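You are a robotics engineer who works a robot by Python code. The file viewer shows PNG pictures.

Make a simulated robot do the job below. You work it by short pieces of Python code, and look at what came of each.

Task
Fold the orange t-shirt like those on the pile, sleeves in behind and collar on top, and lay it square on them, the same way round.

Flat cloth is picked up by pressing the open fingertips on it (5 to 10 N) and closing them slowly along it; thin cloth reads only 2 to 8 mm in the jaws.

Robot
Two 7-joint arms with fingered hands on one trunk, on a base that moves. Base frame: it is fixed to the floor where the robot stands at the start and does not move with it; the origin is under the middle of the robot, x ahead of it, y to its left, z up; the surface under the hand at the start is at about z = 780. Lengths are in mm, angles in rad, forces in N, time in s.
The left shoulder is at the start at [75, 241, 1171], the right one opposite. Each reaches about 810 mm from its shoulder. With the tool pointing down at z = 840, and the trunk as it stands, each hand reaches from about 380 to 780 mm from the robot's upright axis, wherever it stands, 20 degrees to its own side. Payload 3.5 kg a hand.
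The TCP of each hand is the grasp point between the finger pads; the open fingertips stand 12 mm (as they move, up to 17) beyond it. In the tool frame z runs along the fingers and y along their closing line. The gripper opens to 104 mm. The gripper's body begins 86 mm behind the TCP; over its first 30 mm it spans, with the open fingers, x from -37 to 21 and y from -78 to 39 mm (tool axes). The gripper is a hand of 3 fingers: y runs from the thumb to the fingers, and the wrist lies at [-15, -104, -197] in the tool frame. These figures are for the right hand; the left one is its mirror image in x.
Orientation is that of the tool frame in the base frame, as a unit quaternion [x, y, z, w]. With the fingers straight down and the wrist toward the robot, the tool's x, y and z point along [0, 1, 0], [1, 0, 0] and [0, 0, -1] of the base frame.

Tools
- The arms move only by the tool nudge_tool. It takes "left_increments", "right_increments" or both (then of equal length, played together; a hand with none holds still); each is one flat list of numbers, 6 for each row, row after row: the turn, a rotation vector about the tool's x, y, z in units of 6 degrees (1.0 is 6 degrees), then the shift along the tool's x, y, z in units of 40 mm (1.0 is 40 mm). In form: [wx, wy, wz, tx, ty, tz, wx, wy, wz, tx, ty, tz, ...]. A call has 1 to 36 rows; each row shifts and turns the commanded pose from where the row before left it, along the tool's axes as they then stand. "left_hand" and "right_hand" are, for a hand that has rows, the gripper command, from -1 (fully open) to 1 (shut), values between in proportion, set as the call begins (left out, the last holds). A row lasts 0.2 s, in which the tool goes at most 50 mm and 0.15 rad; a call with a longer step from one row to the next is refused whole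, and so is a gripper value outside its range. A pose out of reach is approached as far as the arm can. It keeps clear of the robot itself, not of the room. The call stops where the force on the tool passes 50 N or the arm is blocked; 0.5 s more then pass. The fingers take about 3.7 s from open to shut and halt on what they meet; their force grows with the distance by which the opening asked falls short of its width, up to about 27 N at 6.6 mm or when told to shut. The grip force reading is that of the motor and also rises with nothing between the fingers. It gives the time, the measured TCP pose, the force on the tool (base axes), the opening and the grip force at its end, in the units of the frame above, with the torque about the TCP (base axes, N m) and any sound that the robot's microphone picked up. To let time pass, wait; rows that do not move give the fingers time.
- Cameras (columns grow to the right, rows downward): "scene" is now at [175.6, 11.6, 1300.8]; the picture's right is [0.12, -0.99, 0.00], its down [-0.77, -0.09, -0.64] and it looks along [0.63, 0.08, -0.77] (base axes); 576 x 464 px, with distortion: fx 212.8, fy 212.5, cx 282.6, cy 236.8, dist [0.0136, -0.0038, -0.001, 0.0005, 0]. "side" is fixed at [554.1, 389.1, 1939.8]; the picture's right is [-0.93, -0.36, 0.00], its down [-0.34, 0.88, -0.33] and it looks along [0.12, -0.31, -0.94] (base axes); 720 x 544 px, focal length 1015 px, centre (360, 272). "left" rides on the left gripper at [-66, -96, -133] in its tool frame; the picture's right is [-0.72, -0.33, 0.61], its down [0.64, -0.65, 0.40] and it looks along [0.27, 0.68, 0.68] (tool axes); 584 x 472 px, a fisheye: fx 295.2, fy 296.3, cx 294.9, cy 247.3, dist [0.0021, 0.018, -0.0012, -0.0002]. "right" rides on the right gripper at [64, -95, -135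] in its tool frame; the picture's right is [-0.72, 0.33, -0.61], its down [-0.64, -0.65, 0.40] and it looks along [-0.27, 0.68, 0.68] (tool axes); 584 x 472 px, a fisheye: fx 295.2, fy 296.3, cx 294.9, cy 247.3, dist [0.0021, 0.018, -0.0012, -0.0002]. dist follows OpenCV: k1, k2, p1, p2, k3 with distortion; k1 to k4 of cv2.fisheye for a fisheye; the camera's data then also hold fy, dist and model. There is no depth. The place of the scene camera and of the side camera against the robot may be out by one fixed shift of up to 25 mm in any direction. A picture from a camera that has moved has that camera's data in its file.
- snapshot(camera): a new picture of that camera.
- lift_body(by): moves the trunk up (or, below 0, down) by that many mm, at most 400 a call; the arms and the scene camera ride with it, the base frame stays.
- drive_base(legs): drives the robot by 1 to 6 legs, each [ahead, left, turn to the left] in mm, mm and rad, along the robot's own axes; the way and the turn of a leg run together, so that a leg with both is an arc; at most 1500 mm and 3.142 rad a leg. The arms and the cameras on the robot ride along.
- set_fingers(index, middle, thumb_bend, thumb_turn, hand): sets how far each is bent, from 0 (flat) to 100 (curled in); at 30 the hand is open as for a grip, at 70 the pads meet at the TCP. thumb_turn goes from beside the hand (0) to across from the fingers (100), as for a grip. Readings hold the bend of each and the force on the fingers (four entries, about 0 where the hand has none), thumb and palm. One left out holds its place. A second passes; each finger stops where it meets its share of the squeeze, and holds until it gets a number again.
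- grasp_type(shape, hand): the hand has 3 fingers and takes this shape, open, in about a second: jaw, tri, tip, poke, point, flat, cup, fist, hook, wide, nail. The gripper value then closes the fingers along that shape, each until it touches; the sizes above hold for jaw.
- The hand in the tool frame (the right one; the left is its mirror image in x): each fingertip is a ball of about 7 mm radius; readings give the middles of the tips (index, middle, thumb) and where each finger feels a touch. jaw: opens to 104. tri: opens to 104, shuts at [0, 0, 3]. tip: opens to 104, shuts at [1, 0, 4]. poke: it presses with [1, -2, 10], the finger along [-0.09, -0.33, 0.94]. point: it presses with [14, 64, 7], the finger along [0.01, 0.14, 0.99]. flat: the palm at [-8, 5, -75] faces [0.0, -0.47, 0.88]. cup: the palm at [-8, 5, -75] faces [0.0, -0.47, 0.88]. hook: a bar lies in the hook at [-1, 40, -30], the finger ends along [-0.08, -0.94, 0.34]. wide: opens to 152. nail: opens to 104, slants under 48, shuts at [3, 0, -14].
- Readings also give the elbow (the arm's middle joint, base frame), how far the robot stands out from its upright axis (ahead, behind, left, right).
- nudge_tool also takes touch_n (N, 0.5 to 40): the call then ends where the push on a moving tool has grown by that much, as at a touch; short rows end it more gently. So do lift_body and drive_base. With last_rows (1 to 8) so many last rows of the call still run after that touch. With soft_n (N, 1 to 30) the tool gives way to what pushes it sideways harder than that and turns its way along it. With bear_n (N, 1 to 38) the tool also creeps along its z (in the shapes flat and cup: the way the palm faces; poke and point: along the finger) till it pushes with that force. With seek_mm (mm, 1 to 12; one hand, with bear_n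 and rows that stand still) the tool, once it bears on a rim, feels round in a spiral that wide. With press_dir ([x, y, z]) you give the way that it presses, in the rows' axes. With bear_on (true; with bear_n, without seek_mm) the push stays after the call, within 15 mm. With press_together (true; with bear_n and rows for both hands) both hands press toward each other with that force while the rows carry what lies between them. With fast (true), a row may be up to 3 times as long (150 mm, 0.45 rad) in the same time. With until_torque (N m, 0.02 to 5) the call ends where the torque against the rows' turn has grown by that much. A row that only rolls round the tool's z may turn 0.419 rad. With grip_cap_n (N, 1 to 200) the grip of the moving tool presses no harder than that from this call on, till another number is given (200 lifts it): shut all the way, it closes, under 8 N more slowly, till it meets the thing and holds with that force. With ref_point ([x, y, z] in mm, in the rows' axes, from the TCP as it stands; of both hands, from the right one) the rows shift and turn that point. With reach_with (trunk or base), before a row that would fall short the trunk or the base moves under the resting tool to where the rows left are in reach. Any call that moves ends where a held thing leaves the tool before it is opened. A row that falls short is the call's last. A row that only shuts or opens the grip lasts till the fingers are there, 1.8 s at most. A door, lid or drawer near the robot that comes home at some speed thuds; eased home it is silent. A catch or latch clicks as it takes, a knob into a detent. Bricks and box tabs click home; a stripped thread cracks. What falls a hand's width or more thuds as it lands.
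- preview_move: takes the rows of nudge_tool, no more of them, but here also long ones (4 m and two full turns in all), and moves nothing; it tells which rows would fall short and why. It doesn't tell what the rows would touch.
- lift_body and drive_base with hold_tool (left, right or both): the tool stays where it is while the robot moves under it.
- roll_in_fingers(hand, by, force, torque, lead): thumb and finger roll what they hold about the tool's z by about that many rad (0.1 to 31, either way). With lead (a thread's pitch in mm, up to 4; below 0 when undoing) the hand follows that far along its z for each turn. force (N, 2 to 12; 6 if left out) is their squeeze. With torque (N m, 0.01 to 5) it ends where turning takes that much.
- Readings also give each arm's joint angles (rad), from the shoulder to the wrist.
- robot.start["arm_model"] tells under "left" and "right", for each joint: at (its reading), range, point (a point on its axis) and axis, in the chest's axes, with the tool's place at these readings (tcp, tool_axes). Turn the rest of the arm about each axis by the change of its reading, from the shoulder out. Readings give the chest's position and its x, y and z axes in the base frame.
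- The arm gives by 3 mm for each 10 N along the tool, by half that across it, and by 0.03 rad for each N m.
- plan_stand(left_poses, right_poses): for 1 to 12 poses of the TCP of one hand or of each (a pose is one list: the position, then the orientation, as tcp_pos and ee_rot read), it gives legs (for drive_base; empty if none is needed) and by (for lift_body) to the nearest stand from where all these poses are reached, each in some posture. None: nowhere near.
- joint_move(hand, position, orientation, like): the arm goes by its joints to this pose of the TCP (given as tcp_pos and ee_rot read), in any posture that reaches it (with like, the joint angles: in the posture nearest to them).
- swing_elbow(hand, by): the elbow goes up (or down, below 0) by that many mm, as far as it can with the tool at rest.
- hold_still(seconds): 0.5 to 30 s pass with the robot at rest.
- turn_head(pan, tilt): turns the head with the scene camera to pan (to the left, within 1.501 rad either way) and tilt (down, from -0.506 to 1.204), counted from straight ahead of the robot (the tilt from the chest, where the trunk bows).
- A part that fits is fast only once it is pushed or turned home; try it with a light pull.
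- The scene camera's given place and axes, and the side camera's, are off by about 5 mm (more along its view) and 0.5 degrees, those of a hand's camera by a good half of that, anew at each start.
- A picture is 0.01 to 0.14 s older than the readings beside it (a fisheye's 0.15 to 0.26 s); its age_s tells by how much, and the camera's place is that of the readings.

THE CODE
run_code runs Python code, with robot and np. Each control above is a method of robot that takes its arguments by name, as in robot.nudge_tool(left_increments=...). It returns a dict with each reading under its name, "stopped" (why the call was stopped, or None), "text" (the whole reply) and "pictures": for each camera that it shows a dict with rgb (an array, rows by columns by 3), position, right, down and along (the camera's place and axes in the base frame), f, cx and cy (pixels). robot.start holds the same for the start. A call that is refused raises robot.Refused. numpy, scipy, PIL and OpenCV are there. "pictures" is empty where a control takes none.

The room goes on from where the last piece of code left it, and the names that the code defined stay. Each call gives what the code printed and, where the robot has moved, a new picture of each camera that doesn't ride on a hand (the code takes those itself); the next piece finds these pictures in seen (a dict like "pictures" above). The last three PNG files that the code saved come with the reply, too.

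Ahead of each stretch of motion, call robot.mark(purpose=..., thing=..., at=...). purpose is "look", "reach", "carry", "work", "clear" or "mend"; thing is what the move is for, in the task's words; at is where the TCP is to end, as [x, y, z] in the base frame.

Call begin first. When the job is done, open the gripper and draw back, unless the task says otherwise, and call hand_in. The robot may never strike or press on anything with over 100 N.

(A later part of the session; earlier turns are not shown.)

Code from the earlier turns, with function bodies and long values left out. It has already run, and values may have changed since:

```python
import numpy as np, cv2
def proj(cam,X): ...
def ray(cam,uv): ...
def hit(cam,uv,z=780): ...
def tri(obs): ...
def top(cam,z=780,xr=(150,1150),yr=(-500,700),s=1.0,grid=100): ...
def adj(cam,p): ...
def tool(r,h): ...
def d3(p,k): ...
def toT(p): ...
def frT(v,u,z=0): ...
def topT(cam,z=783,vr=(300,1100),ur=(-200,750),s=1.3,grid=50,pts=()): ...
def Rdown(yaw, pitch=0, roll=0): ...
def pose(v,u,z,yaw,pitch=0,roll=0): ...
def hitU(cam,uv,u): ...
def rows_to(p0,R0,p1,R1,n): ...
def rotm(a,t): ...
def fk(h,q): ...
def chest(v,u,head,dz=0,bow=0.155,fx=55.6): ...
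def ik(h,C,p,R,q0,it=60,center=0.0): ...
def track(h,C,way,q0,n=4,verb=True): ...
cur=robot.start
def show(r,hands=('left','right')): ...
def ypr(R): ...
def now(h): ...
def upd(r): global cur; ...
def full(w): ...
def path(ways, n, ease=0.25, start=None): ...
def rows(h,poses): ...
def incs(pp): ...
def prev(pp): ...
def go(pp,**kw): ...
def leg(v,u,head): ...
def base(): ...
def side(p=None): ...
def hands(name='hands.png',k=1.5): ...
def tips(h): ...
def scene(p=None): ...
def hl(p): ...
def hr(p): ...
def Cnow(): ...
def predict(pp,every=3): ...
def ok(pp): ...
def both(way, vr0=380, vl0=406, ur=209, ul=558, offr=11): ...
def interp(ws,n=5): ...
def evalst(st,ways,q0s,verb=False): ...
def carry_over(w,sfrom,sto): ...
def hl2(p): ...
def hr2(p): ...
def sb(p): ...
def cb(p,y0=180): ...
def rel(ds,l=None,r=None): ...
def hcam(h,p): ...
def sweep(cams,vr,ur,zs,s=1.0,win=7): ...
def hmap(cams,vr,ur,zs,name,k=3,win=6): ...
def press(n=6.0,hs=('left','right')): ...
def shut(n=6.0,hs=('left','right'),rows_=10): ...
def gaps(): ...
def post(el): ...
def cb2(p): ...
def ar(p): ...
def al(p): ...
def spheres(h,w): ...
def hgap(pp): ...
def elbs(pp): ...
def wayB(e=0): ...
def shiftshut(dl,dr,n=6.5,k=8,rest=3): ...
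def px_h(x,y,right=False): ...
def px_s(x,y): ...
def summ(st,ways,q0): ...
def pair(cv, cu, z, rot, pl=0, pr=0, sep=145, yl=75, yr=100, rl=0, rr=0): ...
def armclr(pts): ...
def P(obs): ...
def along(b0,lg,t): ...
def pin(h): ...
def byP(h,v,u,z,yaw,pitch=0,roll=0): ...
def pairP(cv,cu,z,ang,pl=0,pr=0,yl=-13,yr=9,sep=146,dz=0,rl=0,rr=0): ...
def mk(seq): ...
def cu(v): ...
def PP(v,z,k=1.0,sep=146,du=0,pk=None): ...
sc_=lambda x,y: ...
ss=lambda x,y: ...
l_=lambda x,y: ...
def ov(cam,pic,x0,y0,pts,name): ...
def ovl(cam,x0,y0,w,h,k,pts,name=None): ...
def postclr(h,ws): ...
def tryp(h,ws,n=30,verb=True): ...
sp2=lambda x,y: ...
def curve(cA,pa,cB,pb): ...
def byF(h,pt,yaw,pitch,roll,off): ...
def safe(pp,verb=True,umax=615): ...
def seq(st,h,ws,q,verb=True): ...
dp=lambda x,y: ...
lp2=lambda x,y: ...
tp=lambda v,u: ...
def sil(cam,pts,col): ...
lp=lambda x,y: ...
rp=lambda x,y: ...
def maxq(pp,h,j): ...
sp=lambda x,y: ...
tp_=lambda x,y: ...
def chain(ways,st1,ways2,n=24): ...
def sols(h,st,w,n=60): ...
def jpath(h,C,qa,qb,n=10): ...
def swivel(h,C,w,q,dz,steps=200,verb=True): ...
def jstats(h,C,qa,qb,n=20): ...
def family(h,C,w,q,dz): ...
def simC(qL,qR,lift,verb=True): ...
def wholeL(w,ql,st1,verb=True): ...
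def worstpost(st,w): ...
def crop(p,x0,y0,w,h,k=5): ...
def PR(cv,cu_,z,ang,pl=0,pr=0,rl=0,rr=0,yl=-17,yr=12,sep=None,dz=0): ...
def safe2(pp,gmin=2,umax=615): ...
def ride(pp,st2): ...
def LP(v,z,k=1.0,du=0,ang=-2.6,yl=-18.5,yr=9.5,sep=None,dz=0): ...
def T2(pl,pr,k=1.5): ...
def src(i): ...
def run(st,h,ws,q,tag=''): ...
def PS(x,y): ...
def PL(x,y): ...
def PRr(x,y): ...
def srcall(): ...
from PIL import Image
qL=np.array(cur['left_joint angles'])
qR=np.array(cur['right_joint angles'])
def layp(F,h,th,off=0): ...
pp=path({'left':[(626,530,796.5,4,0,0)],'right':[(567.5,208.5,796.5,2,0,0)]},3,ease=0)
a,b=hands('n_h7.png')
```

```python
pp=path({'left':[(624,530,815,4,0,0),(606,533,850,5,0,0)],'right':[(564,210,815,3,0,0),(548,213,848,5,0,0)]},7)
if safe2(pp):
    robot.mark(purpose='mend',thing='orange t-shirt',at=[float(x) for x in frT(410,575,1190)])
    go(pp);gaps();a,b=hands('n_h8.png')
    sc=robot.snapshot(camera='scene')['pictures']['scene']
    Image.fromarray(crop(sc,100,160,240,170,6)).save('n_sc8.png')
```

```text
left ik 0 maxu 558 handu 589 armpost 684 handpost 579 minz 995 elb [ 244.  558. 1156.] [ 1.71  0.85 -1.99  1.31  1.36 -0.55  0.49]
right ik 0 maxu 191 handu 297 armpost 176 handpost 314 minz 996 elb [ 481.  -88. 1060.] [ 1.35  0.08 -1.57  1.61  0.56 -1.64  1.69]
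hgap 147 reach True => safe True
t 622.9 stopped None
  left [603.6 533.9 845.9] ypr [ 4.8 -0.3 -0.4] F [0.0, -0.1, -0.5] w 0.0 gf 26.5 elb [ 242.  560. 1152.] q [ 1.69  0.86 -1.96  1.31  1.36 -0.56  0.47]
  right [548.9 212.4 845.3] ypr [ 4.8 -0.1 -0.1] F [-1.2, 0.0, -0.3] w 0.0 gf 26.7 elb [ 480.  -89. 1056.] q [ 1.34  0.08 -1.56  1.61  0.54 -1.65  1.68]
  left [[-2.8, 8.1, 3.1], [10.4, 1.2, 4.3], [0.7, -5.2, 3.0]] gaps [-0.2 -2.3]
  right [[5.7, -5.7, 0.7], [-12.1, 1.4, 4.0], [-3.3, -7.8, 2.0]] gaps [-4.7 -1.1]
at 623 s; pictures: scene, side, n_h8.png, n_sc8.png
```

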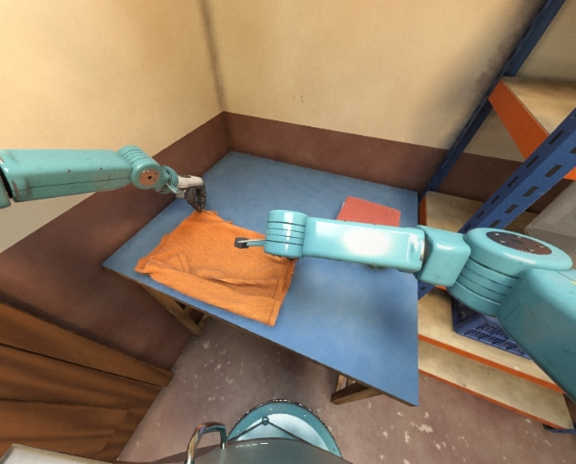

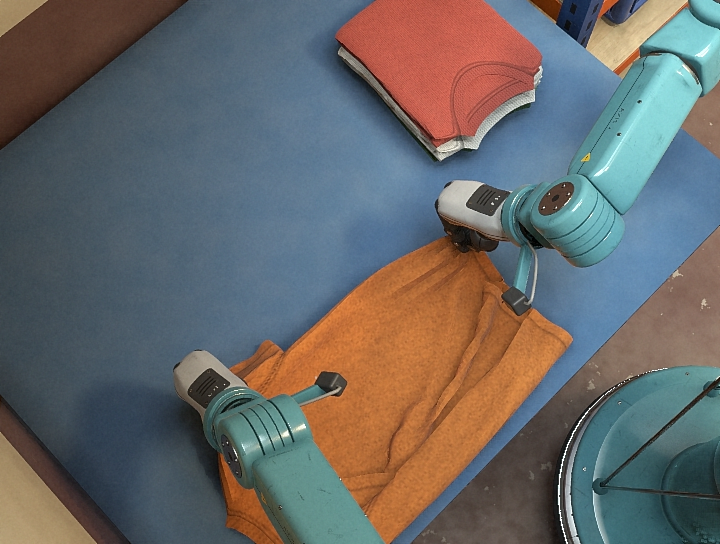

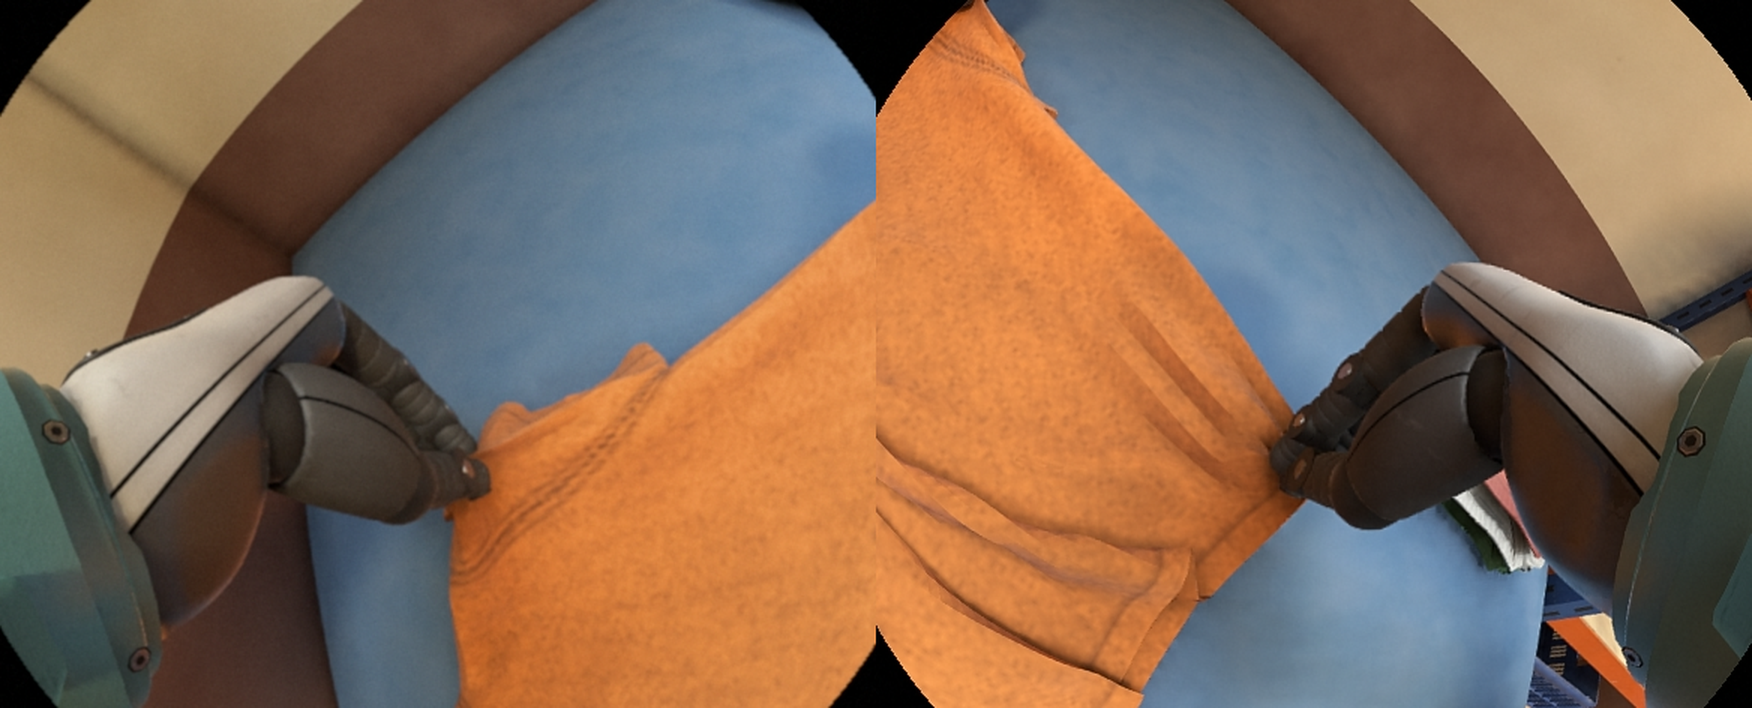

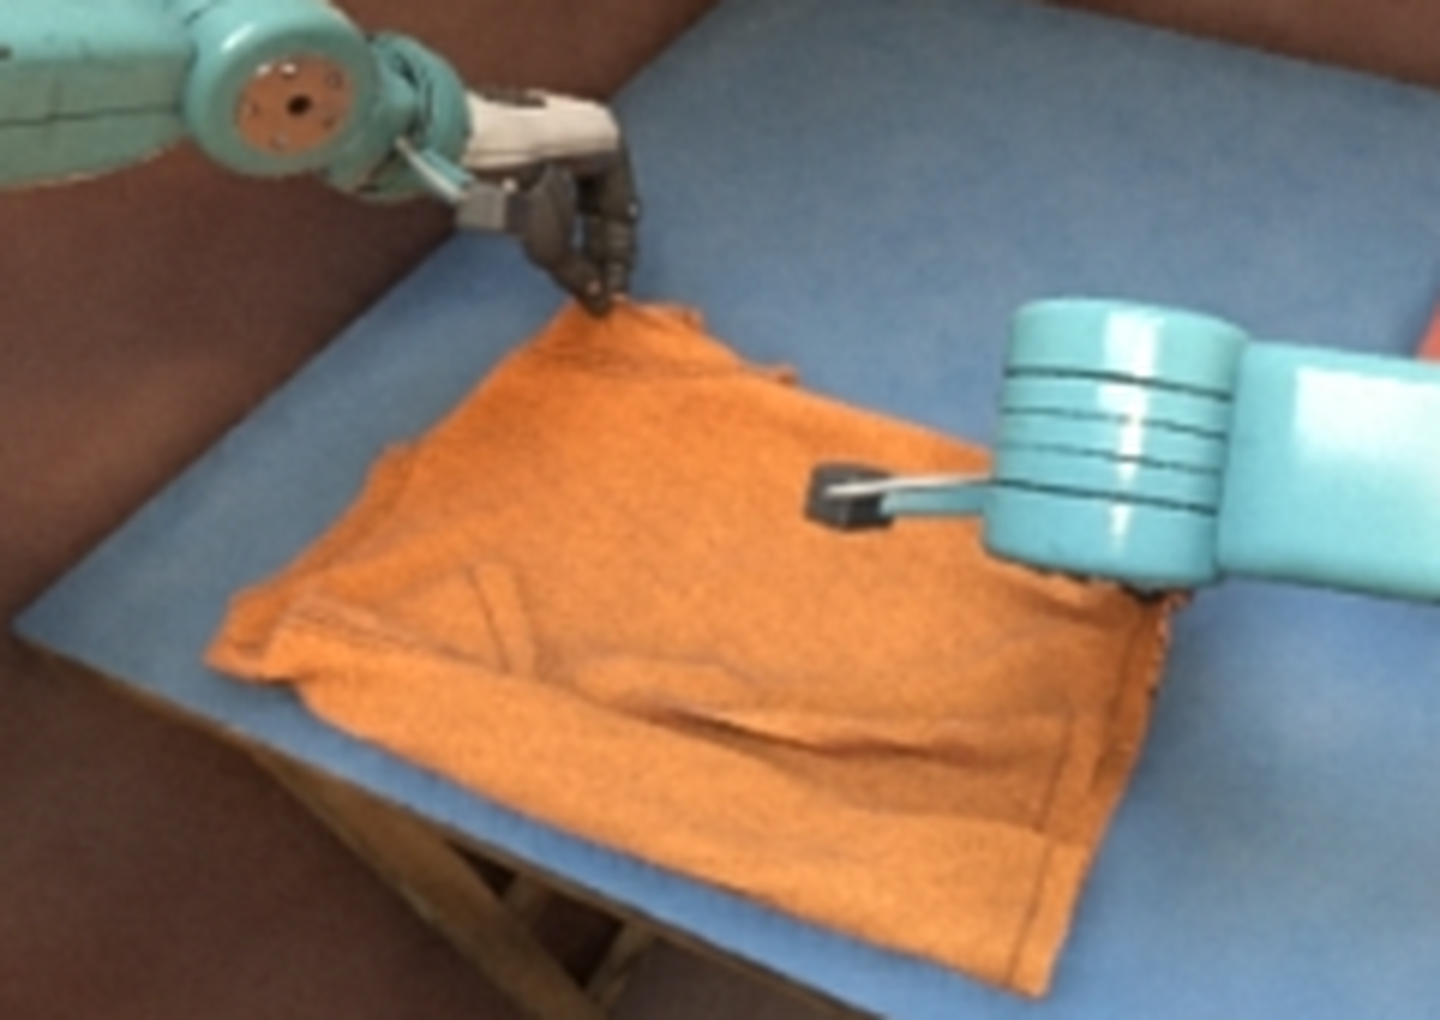

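```python
pp=path({'left':[(520,548,955,7,0,0),(440,564,1060,8,0,0),(405,572,1148,8,0,0)],'right':[(469,226,955,10,0,0),(395,241,1060,14,0,0),(363,249,1148,18,0,0)]},20)
print(np.linalg.norm(pp['left'][:,:3]-pp['right'][:,:3],axis=1).round(0),maxq(pp,'left',1),maxq(pp,'left',5),maxq(pp,'right',5))
if safe2(pp) and maxq(pp,'left',1)[1]<1.56:
    go(pp);gaps();a,b=hands('n_h9.png')
    sc=robot.snapshot(camera='scene')['pictures']['scene']
    Image.fromarray(crop(sc,30,60,330,330,4)).save('n_sc9.png')
```

```text
[326. 326. 326. 326. 326. 326. 326. 326. 326. 326. 326. 326. 326. 326.
 326. 326. 326. 326. 326. 326.] (np.float64(0.87), np.float64(1.48)) (np.float64(-1.46), np.float64(-0.57)) (np.float64(-1.98), np.float64(-1.66))
left ik 0 maxu 603 handu 622 armpost 694 handpost 589 minz 1048 elb [  58.  601. 1206.] [ 2.38  1.46 -1.67  1.89  1.61 -1.46  0.33]
right ik 0 maxu 202 handu 305 armpost 176 handpost 324 minz 1047 elb [ 442.  -10. 1289.] [ 2.11 -0.21 -1.22  1.78  1.38 -1.98  1.86]
hgap 153 reach True => safe True
t 627.6 stopped None
  left [ 404.4  569.9 1146.9] ypr [8.2 0.1 0.2] F [0.2, -0.2, -1.1] w 0.0 gf 26.9 elb [  58.  600. 1205.] q [ 2.39  1.46 -1.68  1.91  1.61 -1.46  0.34]
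  right [ 362.7  248.5 1147.8] ypr [18.1  0.  -0.2] F [0.2, 0.9, -0.4] w 0.0 gf 26.5 elb [ 392.  -46. 1382.] q [ 2.52 -0.13 -1.52  1.78  1.71 -1.54  1.87]
  left [[-1.5, 9.0, 3.2], [10.4, 1.2, 4.3], [0.7, -5.2, 3.0]] gaps [ 0.4 -2.3]
  right [[5.7, -5.7, 0.7], [-12.1, 1.4, 4.0], [-3.3, -7.8, 2.0]] gaps [-4.7 -1.1]
at 629 s; pictures: scene, side, n_h9.png, n_sc9.png
```

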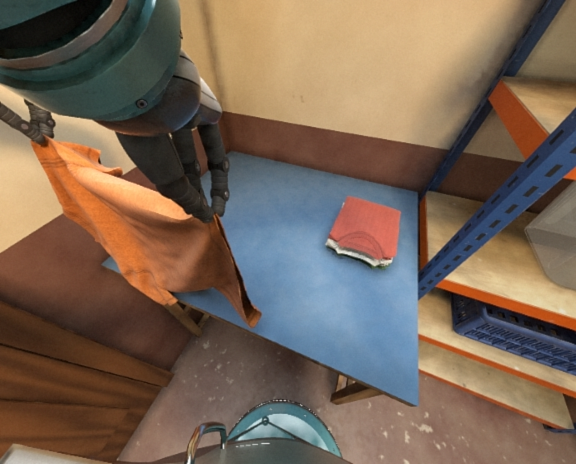

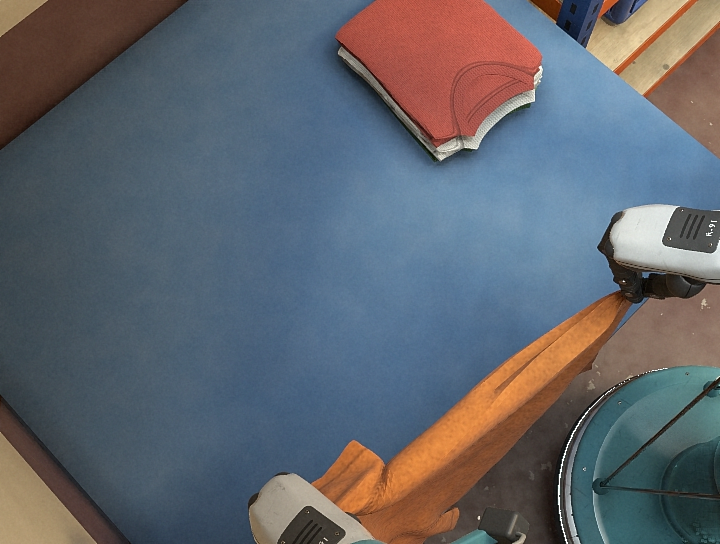

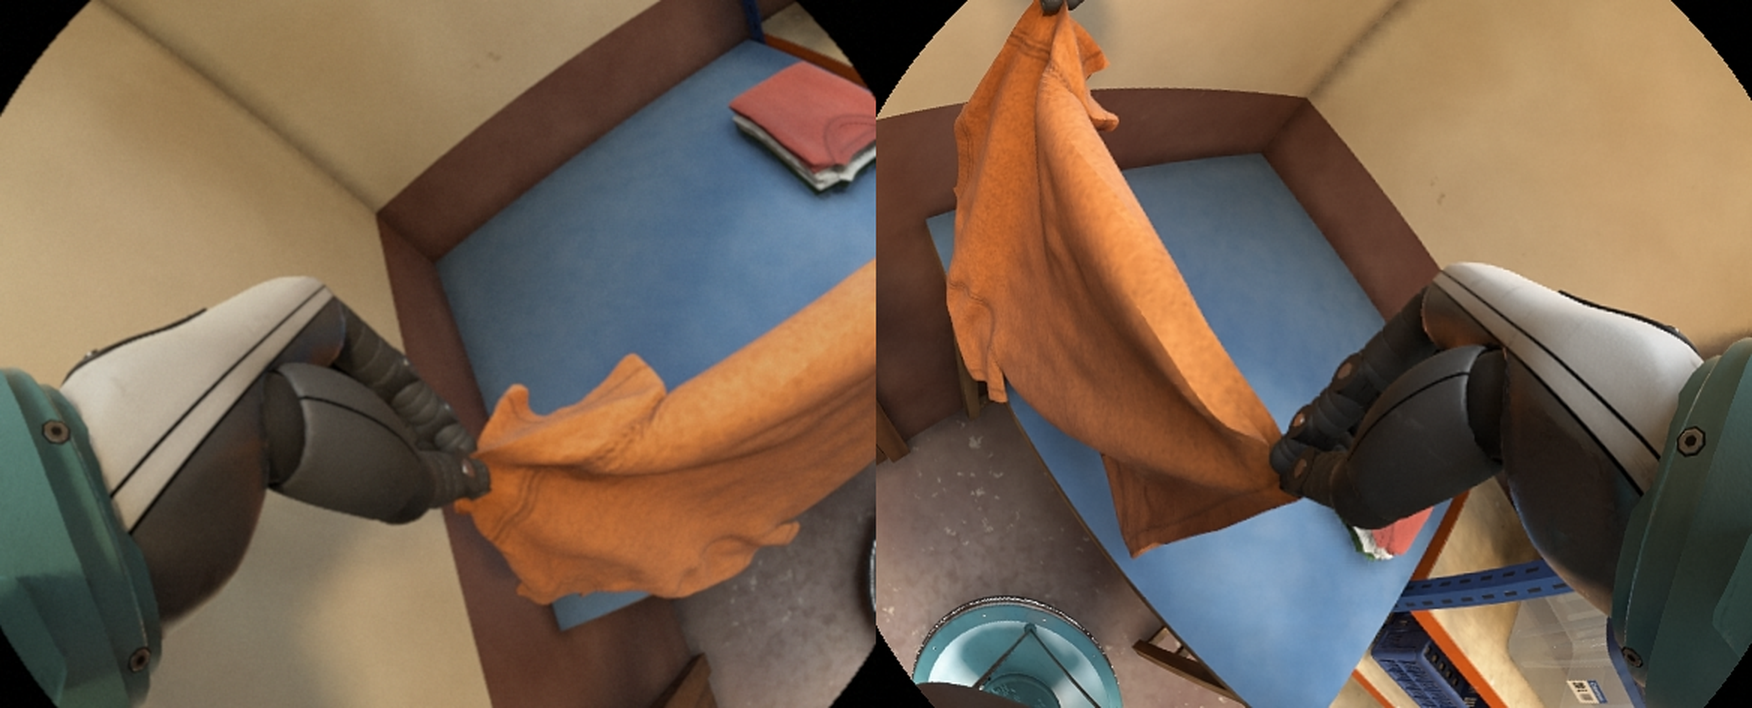

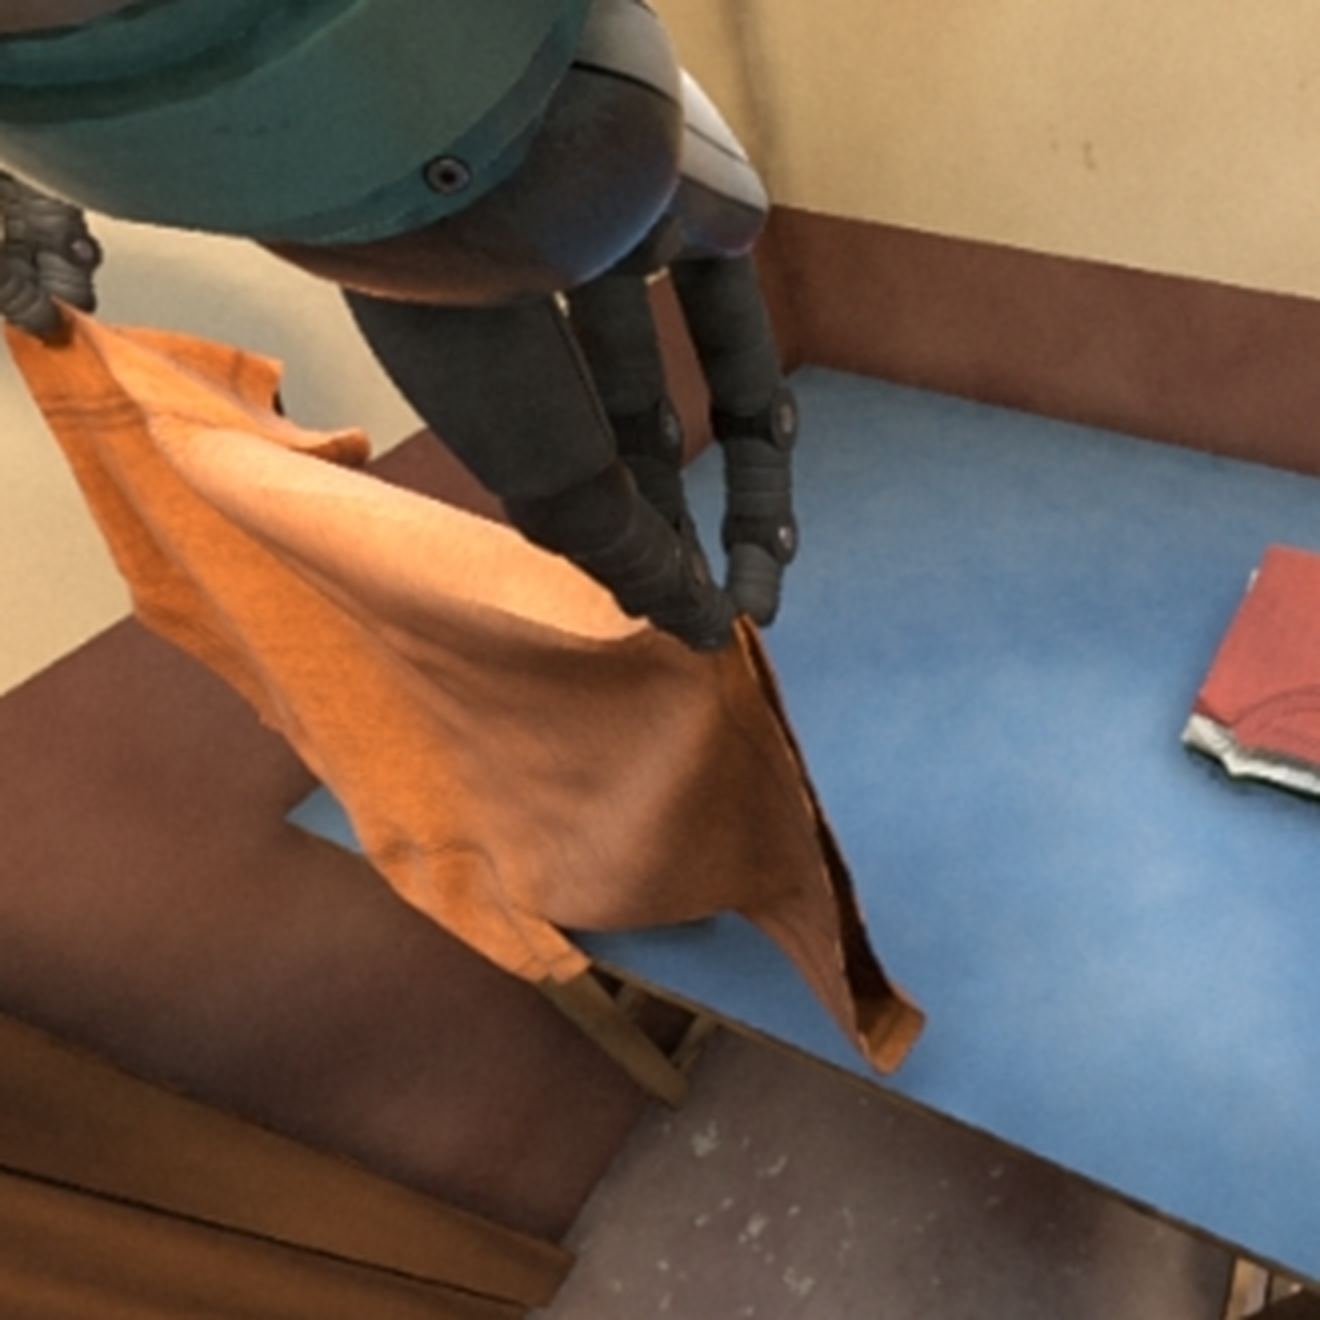

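```python
Image.fromarray(np.hstack([crop(b,20,130,200,260,4),crop(a,330,250,250,260,4)])).save('n_z9.png')
cl=hcam('left',a);cr=hcam('right',b)
print('hem corner',P([(cr,(172,368)),(sc,(252,327))]))
print('kink',P([(cr,(151,303)),(sc,(214,288))]))
print('cuff',P([(cr,(83,267)),(sc,(175,303)),(cl,(529,352))]))
print('Btip',P([(cr,(53,83)),(sc,(63,212)),(cl,(360,401))]))
```

```text
hem corner (array([355., 219., 831.]), array([7.5, 7.5]))
kink (array([375., 311., 894.]), array([1.9, 1.9]))
cuff (array([340., 432., 786.]), array([2.4, 2.9, 0.5]))
Btip (array([ 362.,  619., 1002.]), array([4.8, 3.9, 1. ]))
at 629 s; pictures: n_z9.png
```

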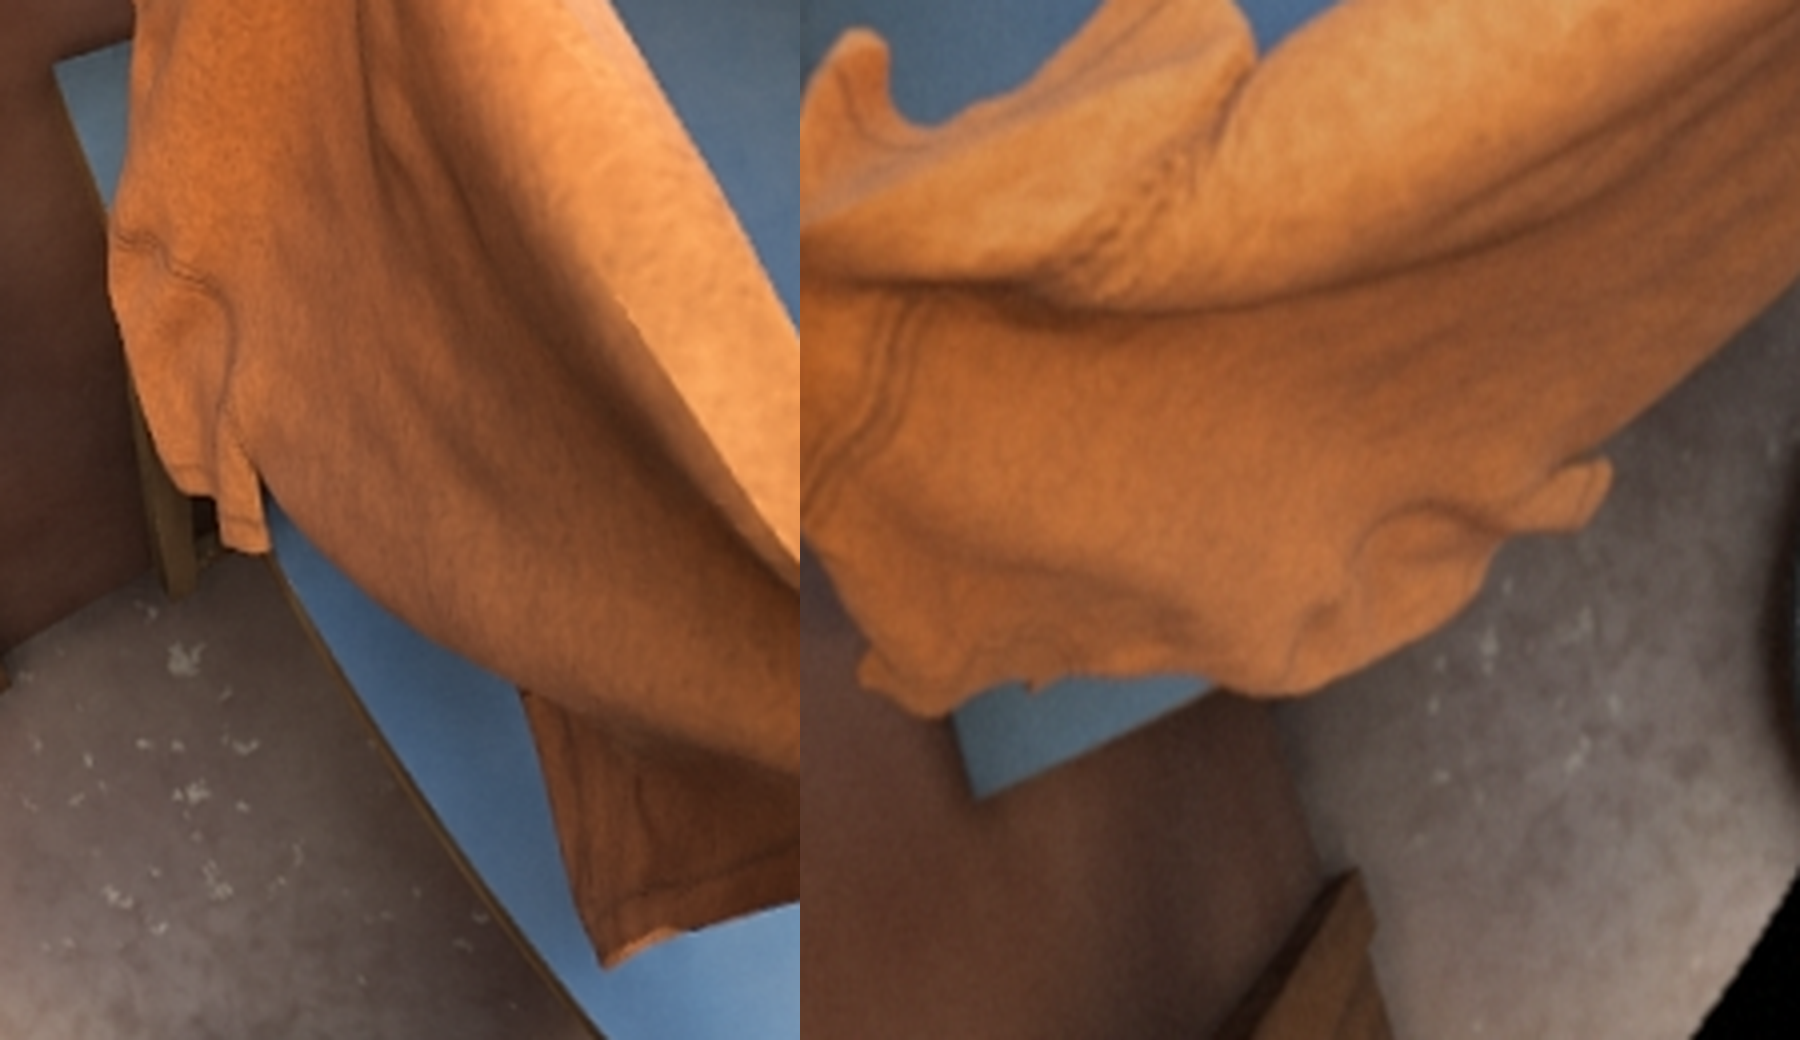

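```python
W=[(428,568,1115,3),(500,559,1082,6),(590,548,990,8)]
ways={'left':[(v,u,z,8,p,0) for v,u,z,p in W],'right':[(v-42,u-324.5,z-4,18-(v-405)*8/185,p,0) for v,u,z,p in W]}
pp=path(ways,16)
print(np.linalg.norm(pp['left'][:,:3]-pp['right'][:,:3],axis=1).round(0),maxq(pp,'left',1),maxq(pp,'left',5),maxq(pp,'right',5))
if safe2(pp) and maxq(pp,'left',1)[1]<1.56:
    robot.mark(purpose='work',thing='orange t-shirt',at=[float(x) for x in frT(690,540,880)])
    go(pp);gaps();a,b=hands('n_h10.png')
    sc=robot.snapshot(camera='scene')['pictures']['scene']
    Image.fromarray(crop(sc,80,90,260,240,5)).save('n_sc10.png')
    sd=side();Image.fromarray(topT(sd,787,(330,720),(150,680),2.4,grid=50)).save('n_top10.png')
```

```text
[325. 325. 326. 327. 328. 328. 327. 327. 327. 327. 327. 327. 327. 327.
 327. 327.] (np.float64(1.07), np.float64(1.49)) (np.float64(-1.44), np.float64(-0.75)) (np.float64(-1.54), np.float64(-1.27))
left ik 0 maxu 602 handu 619 armpost 706 handpost 600 minz 1171 elb [ 183.  587. 1202.] [ 1.97  1.07 -1.9   1.61  1.27 -0.75  0.59]
right ik 0 maxu 201 handu 303 armpost 202 handpost 335 minz 1167 elb [ 464.  -58. 1297.] [ 2.2  -0.04 -2.04  1.79  1.17 -1.27  2.03]
hgap 159 reach True => safe True
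t 632.8 stopped None
  left [590.1 547.6 990.9] ypr [8.  8.2 0.1] F [0.3, 0.2, -0.5] w 0.0 gf 27.3 elb [ 183.  587. 1202.] q [ 1.97  1.07 -1.9   1.61  1.26 -0.74  0.6 ]
  right [547.5 223.6 985.6] ypr [10.1  7.9  0.3] F [-0.5, 0.9, 0.6] w 0.0 gf 27.3 elb [ 485.  -72. 1259.] q [ 2.05  0.03 -1.9   1.79  1.06 -1.42  1.95]
  left [[-1.5, 9.0, 3.2], [10.4, 1.2, 4.3], [0.7, -5.2, 3.0]] gaps [ 0.4 -2.3]
  right [[5.7, -5.7, 0.7], [-12.5, 1.5, 5.0], [-3.3, -7.8, 2.0]] gaps [-4.7 -0.6]
at 634 s; pictures: scene, side, n_h10.png, n_sc10.png, n_top10.png
```

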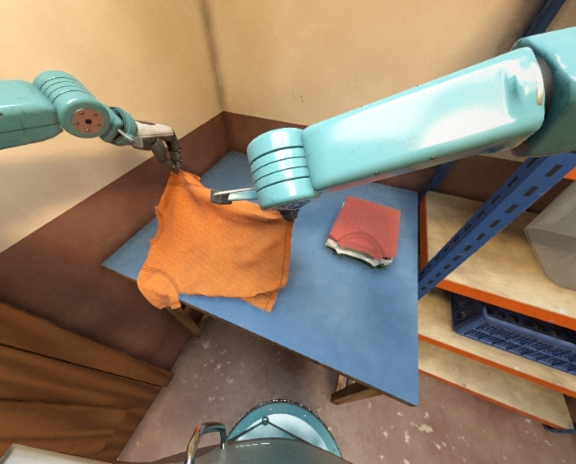

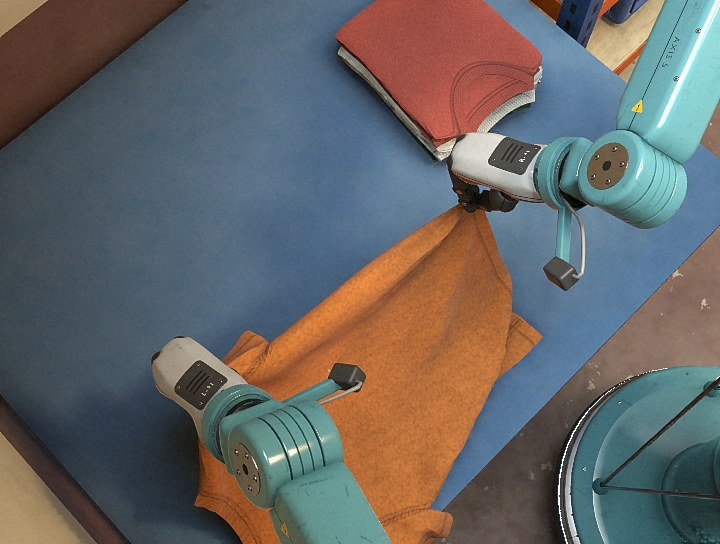

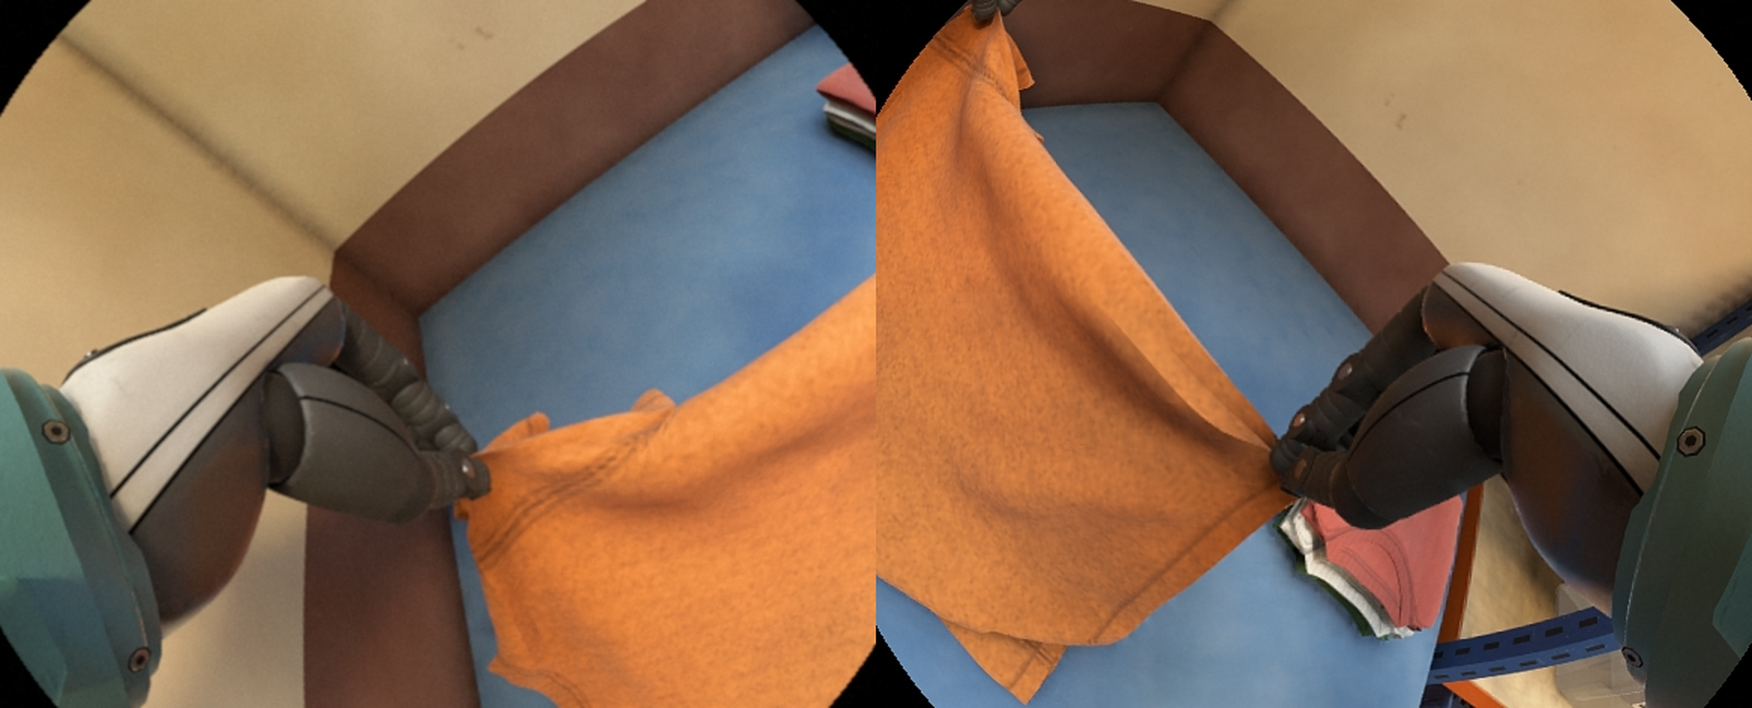

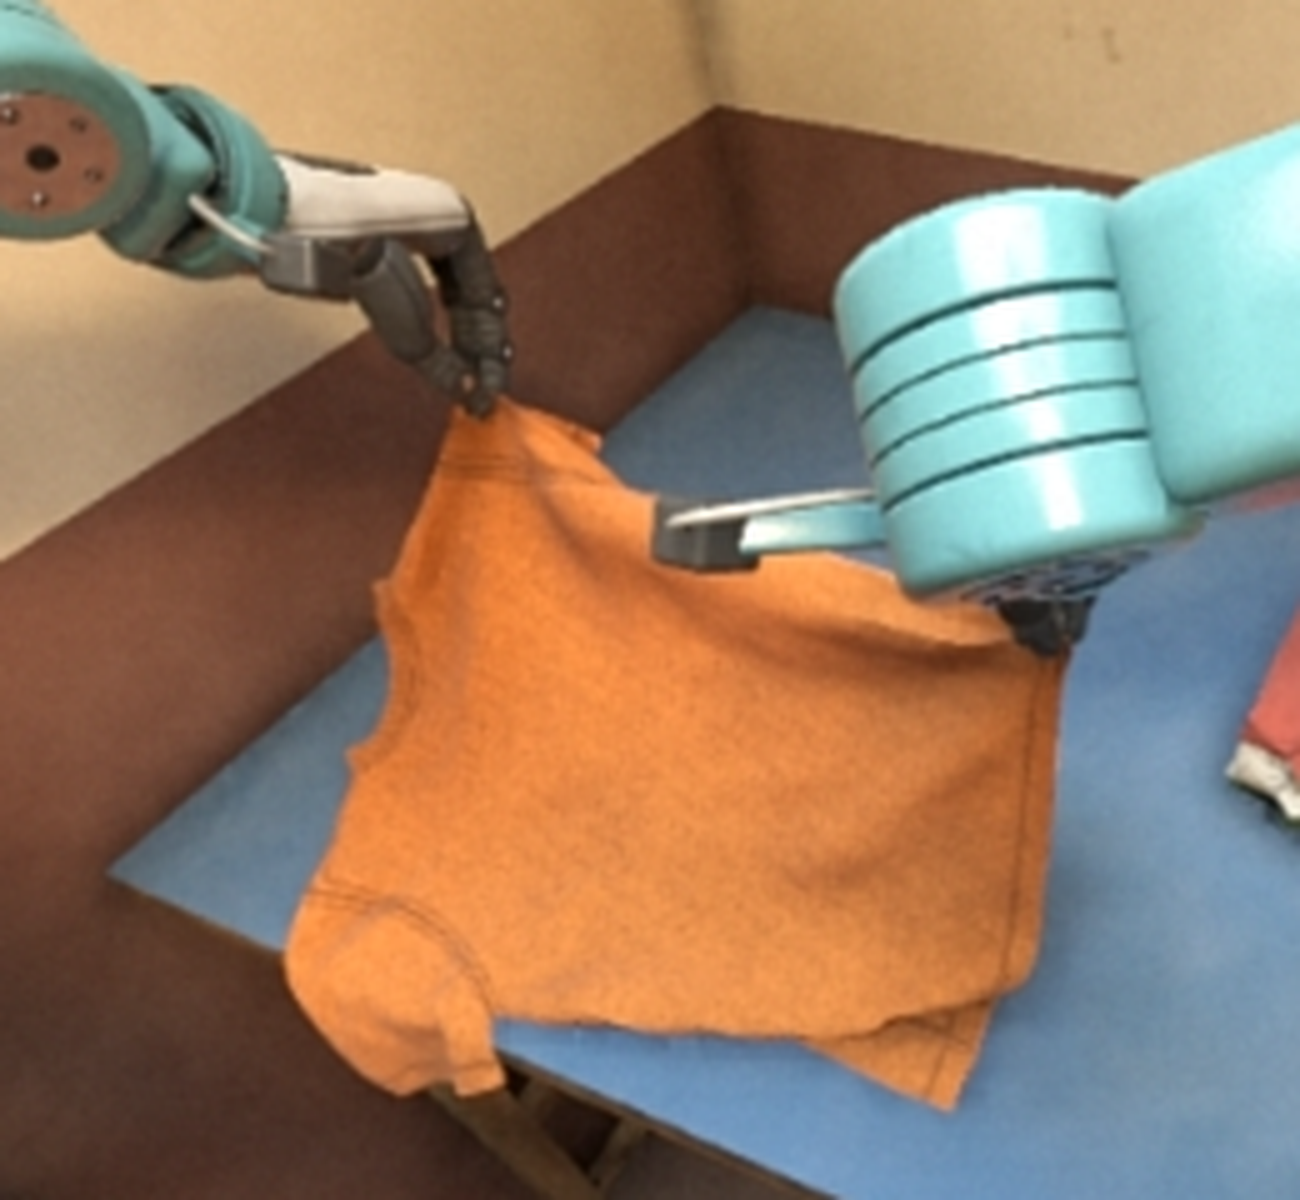

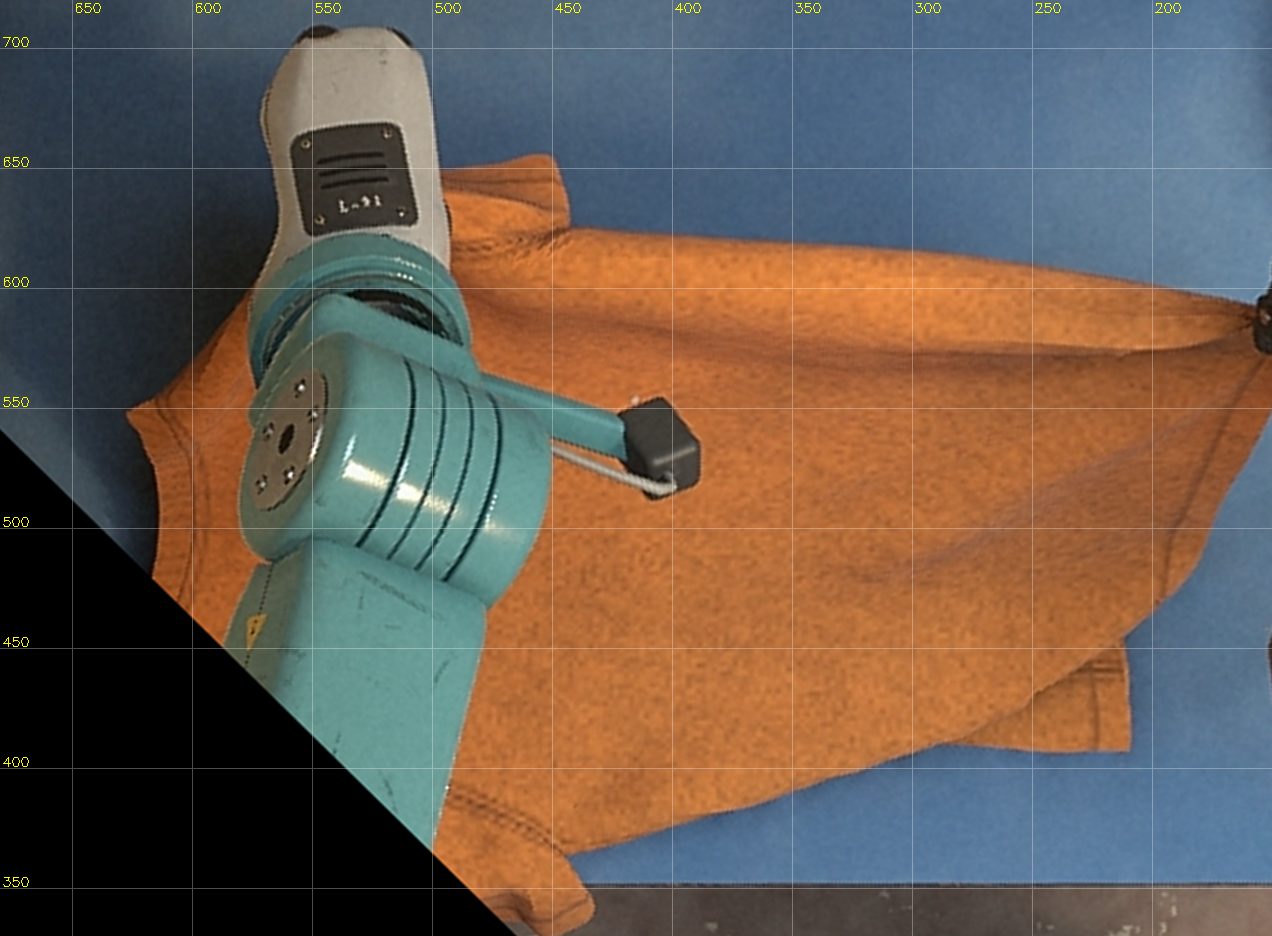

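```python
ways={'left':[(690,540,985,8,14,0)],'right':[(628,220,965,8,12,0)]}
pp=path(ways,10)
print(np.linalg.norm(pp['left'][:,:3]-pp['right'][:,:3],axis=1).round(0),maxq(pp,'left',1),maxq(pp,'left',5),maxq(pp,'right',5))
if safe2(pp) and maxq(pp,'left',1)[1]<1.56:
    go(pp);gaps();a,b=hands('n_h11.png')
    sc=robot.snapshot(camera='scene')['pictures']['scene']
    Image.fromarray(crop(sc,80,110,260,220,5)).save('n_sc11.png')
    sd=side();Image.fromarray(topT(sd,787,(330,760),(150,680),2.4,grid=50)).save('n_top11.png')
```

```text
[327. 327. 327. 327. 326. 326. 326. 326. 327. 327.] (np.float64(0.77), np.float64(1.05)) (np.float64(-0.74), np.float64(-0.58)) (np.float64(-1.42), np.float64(-1.3))
left ik 0 maxu 585 handu 594 armpost 678 handpost 572 minz 1151 elb [ 263.  546. 1192.] [ 1.85  0.77 -1.87  1.2   1.32 -0.58  0.53]
right ik 0 maxu 185 handu 292 armpost 169 handpost 309 minz 1136 elb [ 492.  -76. 1237.] [ 1.99  0.05 -1.99  1.59  0.95 -1.3   1.87]
hgap 155 reach True => safe True
t 636.0 stopped None
  left [690.1 540.2 984.7] ypr [ 7.9 13.9  0. ] F [0.3, 0.6, -0.8] w 0.0 gf 26.9 elb [ 264.  546. 1191.] q [ 1.85  0.77 -1.86  1.2   1.33 -0.58  0.52]
  right [628.3 220.4 964.8] ypr [ 8.1 12.   0.1] F [-1.0, 0.6, 0.3] w 0.0 gf 27.0 elb [ 493.  -76. 1236.] q [ 1.98  0.05 -1.99  1.59  0.94 -1.3   1.86]
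  left [[-1.5, 9.0, 3.2], [10.4, 1.2, 4.3], [0.7, -5.2, 3.0]] gaps [ 0.4 -2.3]
  right [[5.7, -5.7, 0.7], [-12.5, 1.5, 5.0], [-3.3, -7.8, 2.0]] gaps [-4.7 -0.6]
at 636 s; pictures: scene, side, n_h11.png, n_sc11.png, n_top11.png
```

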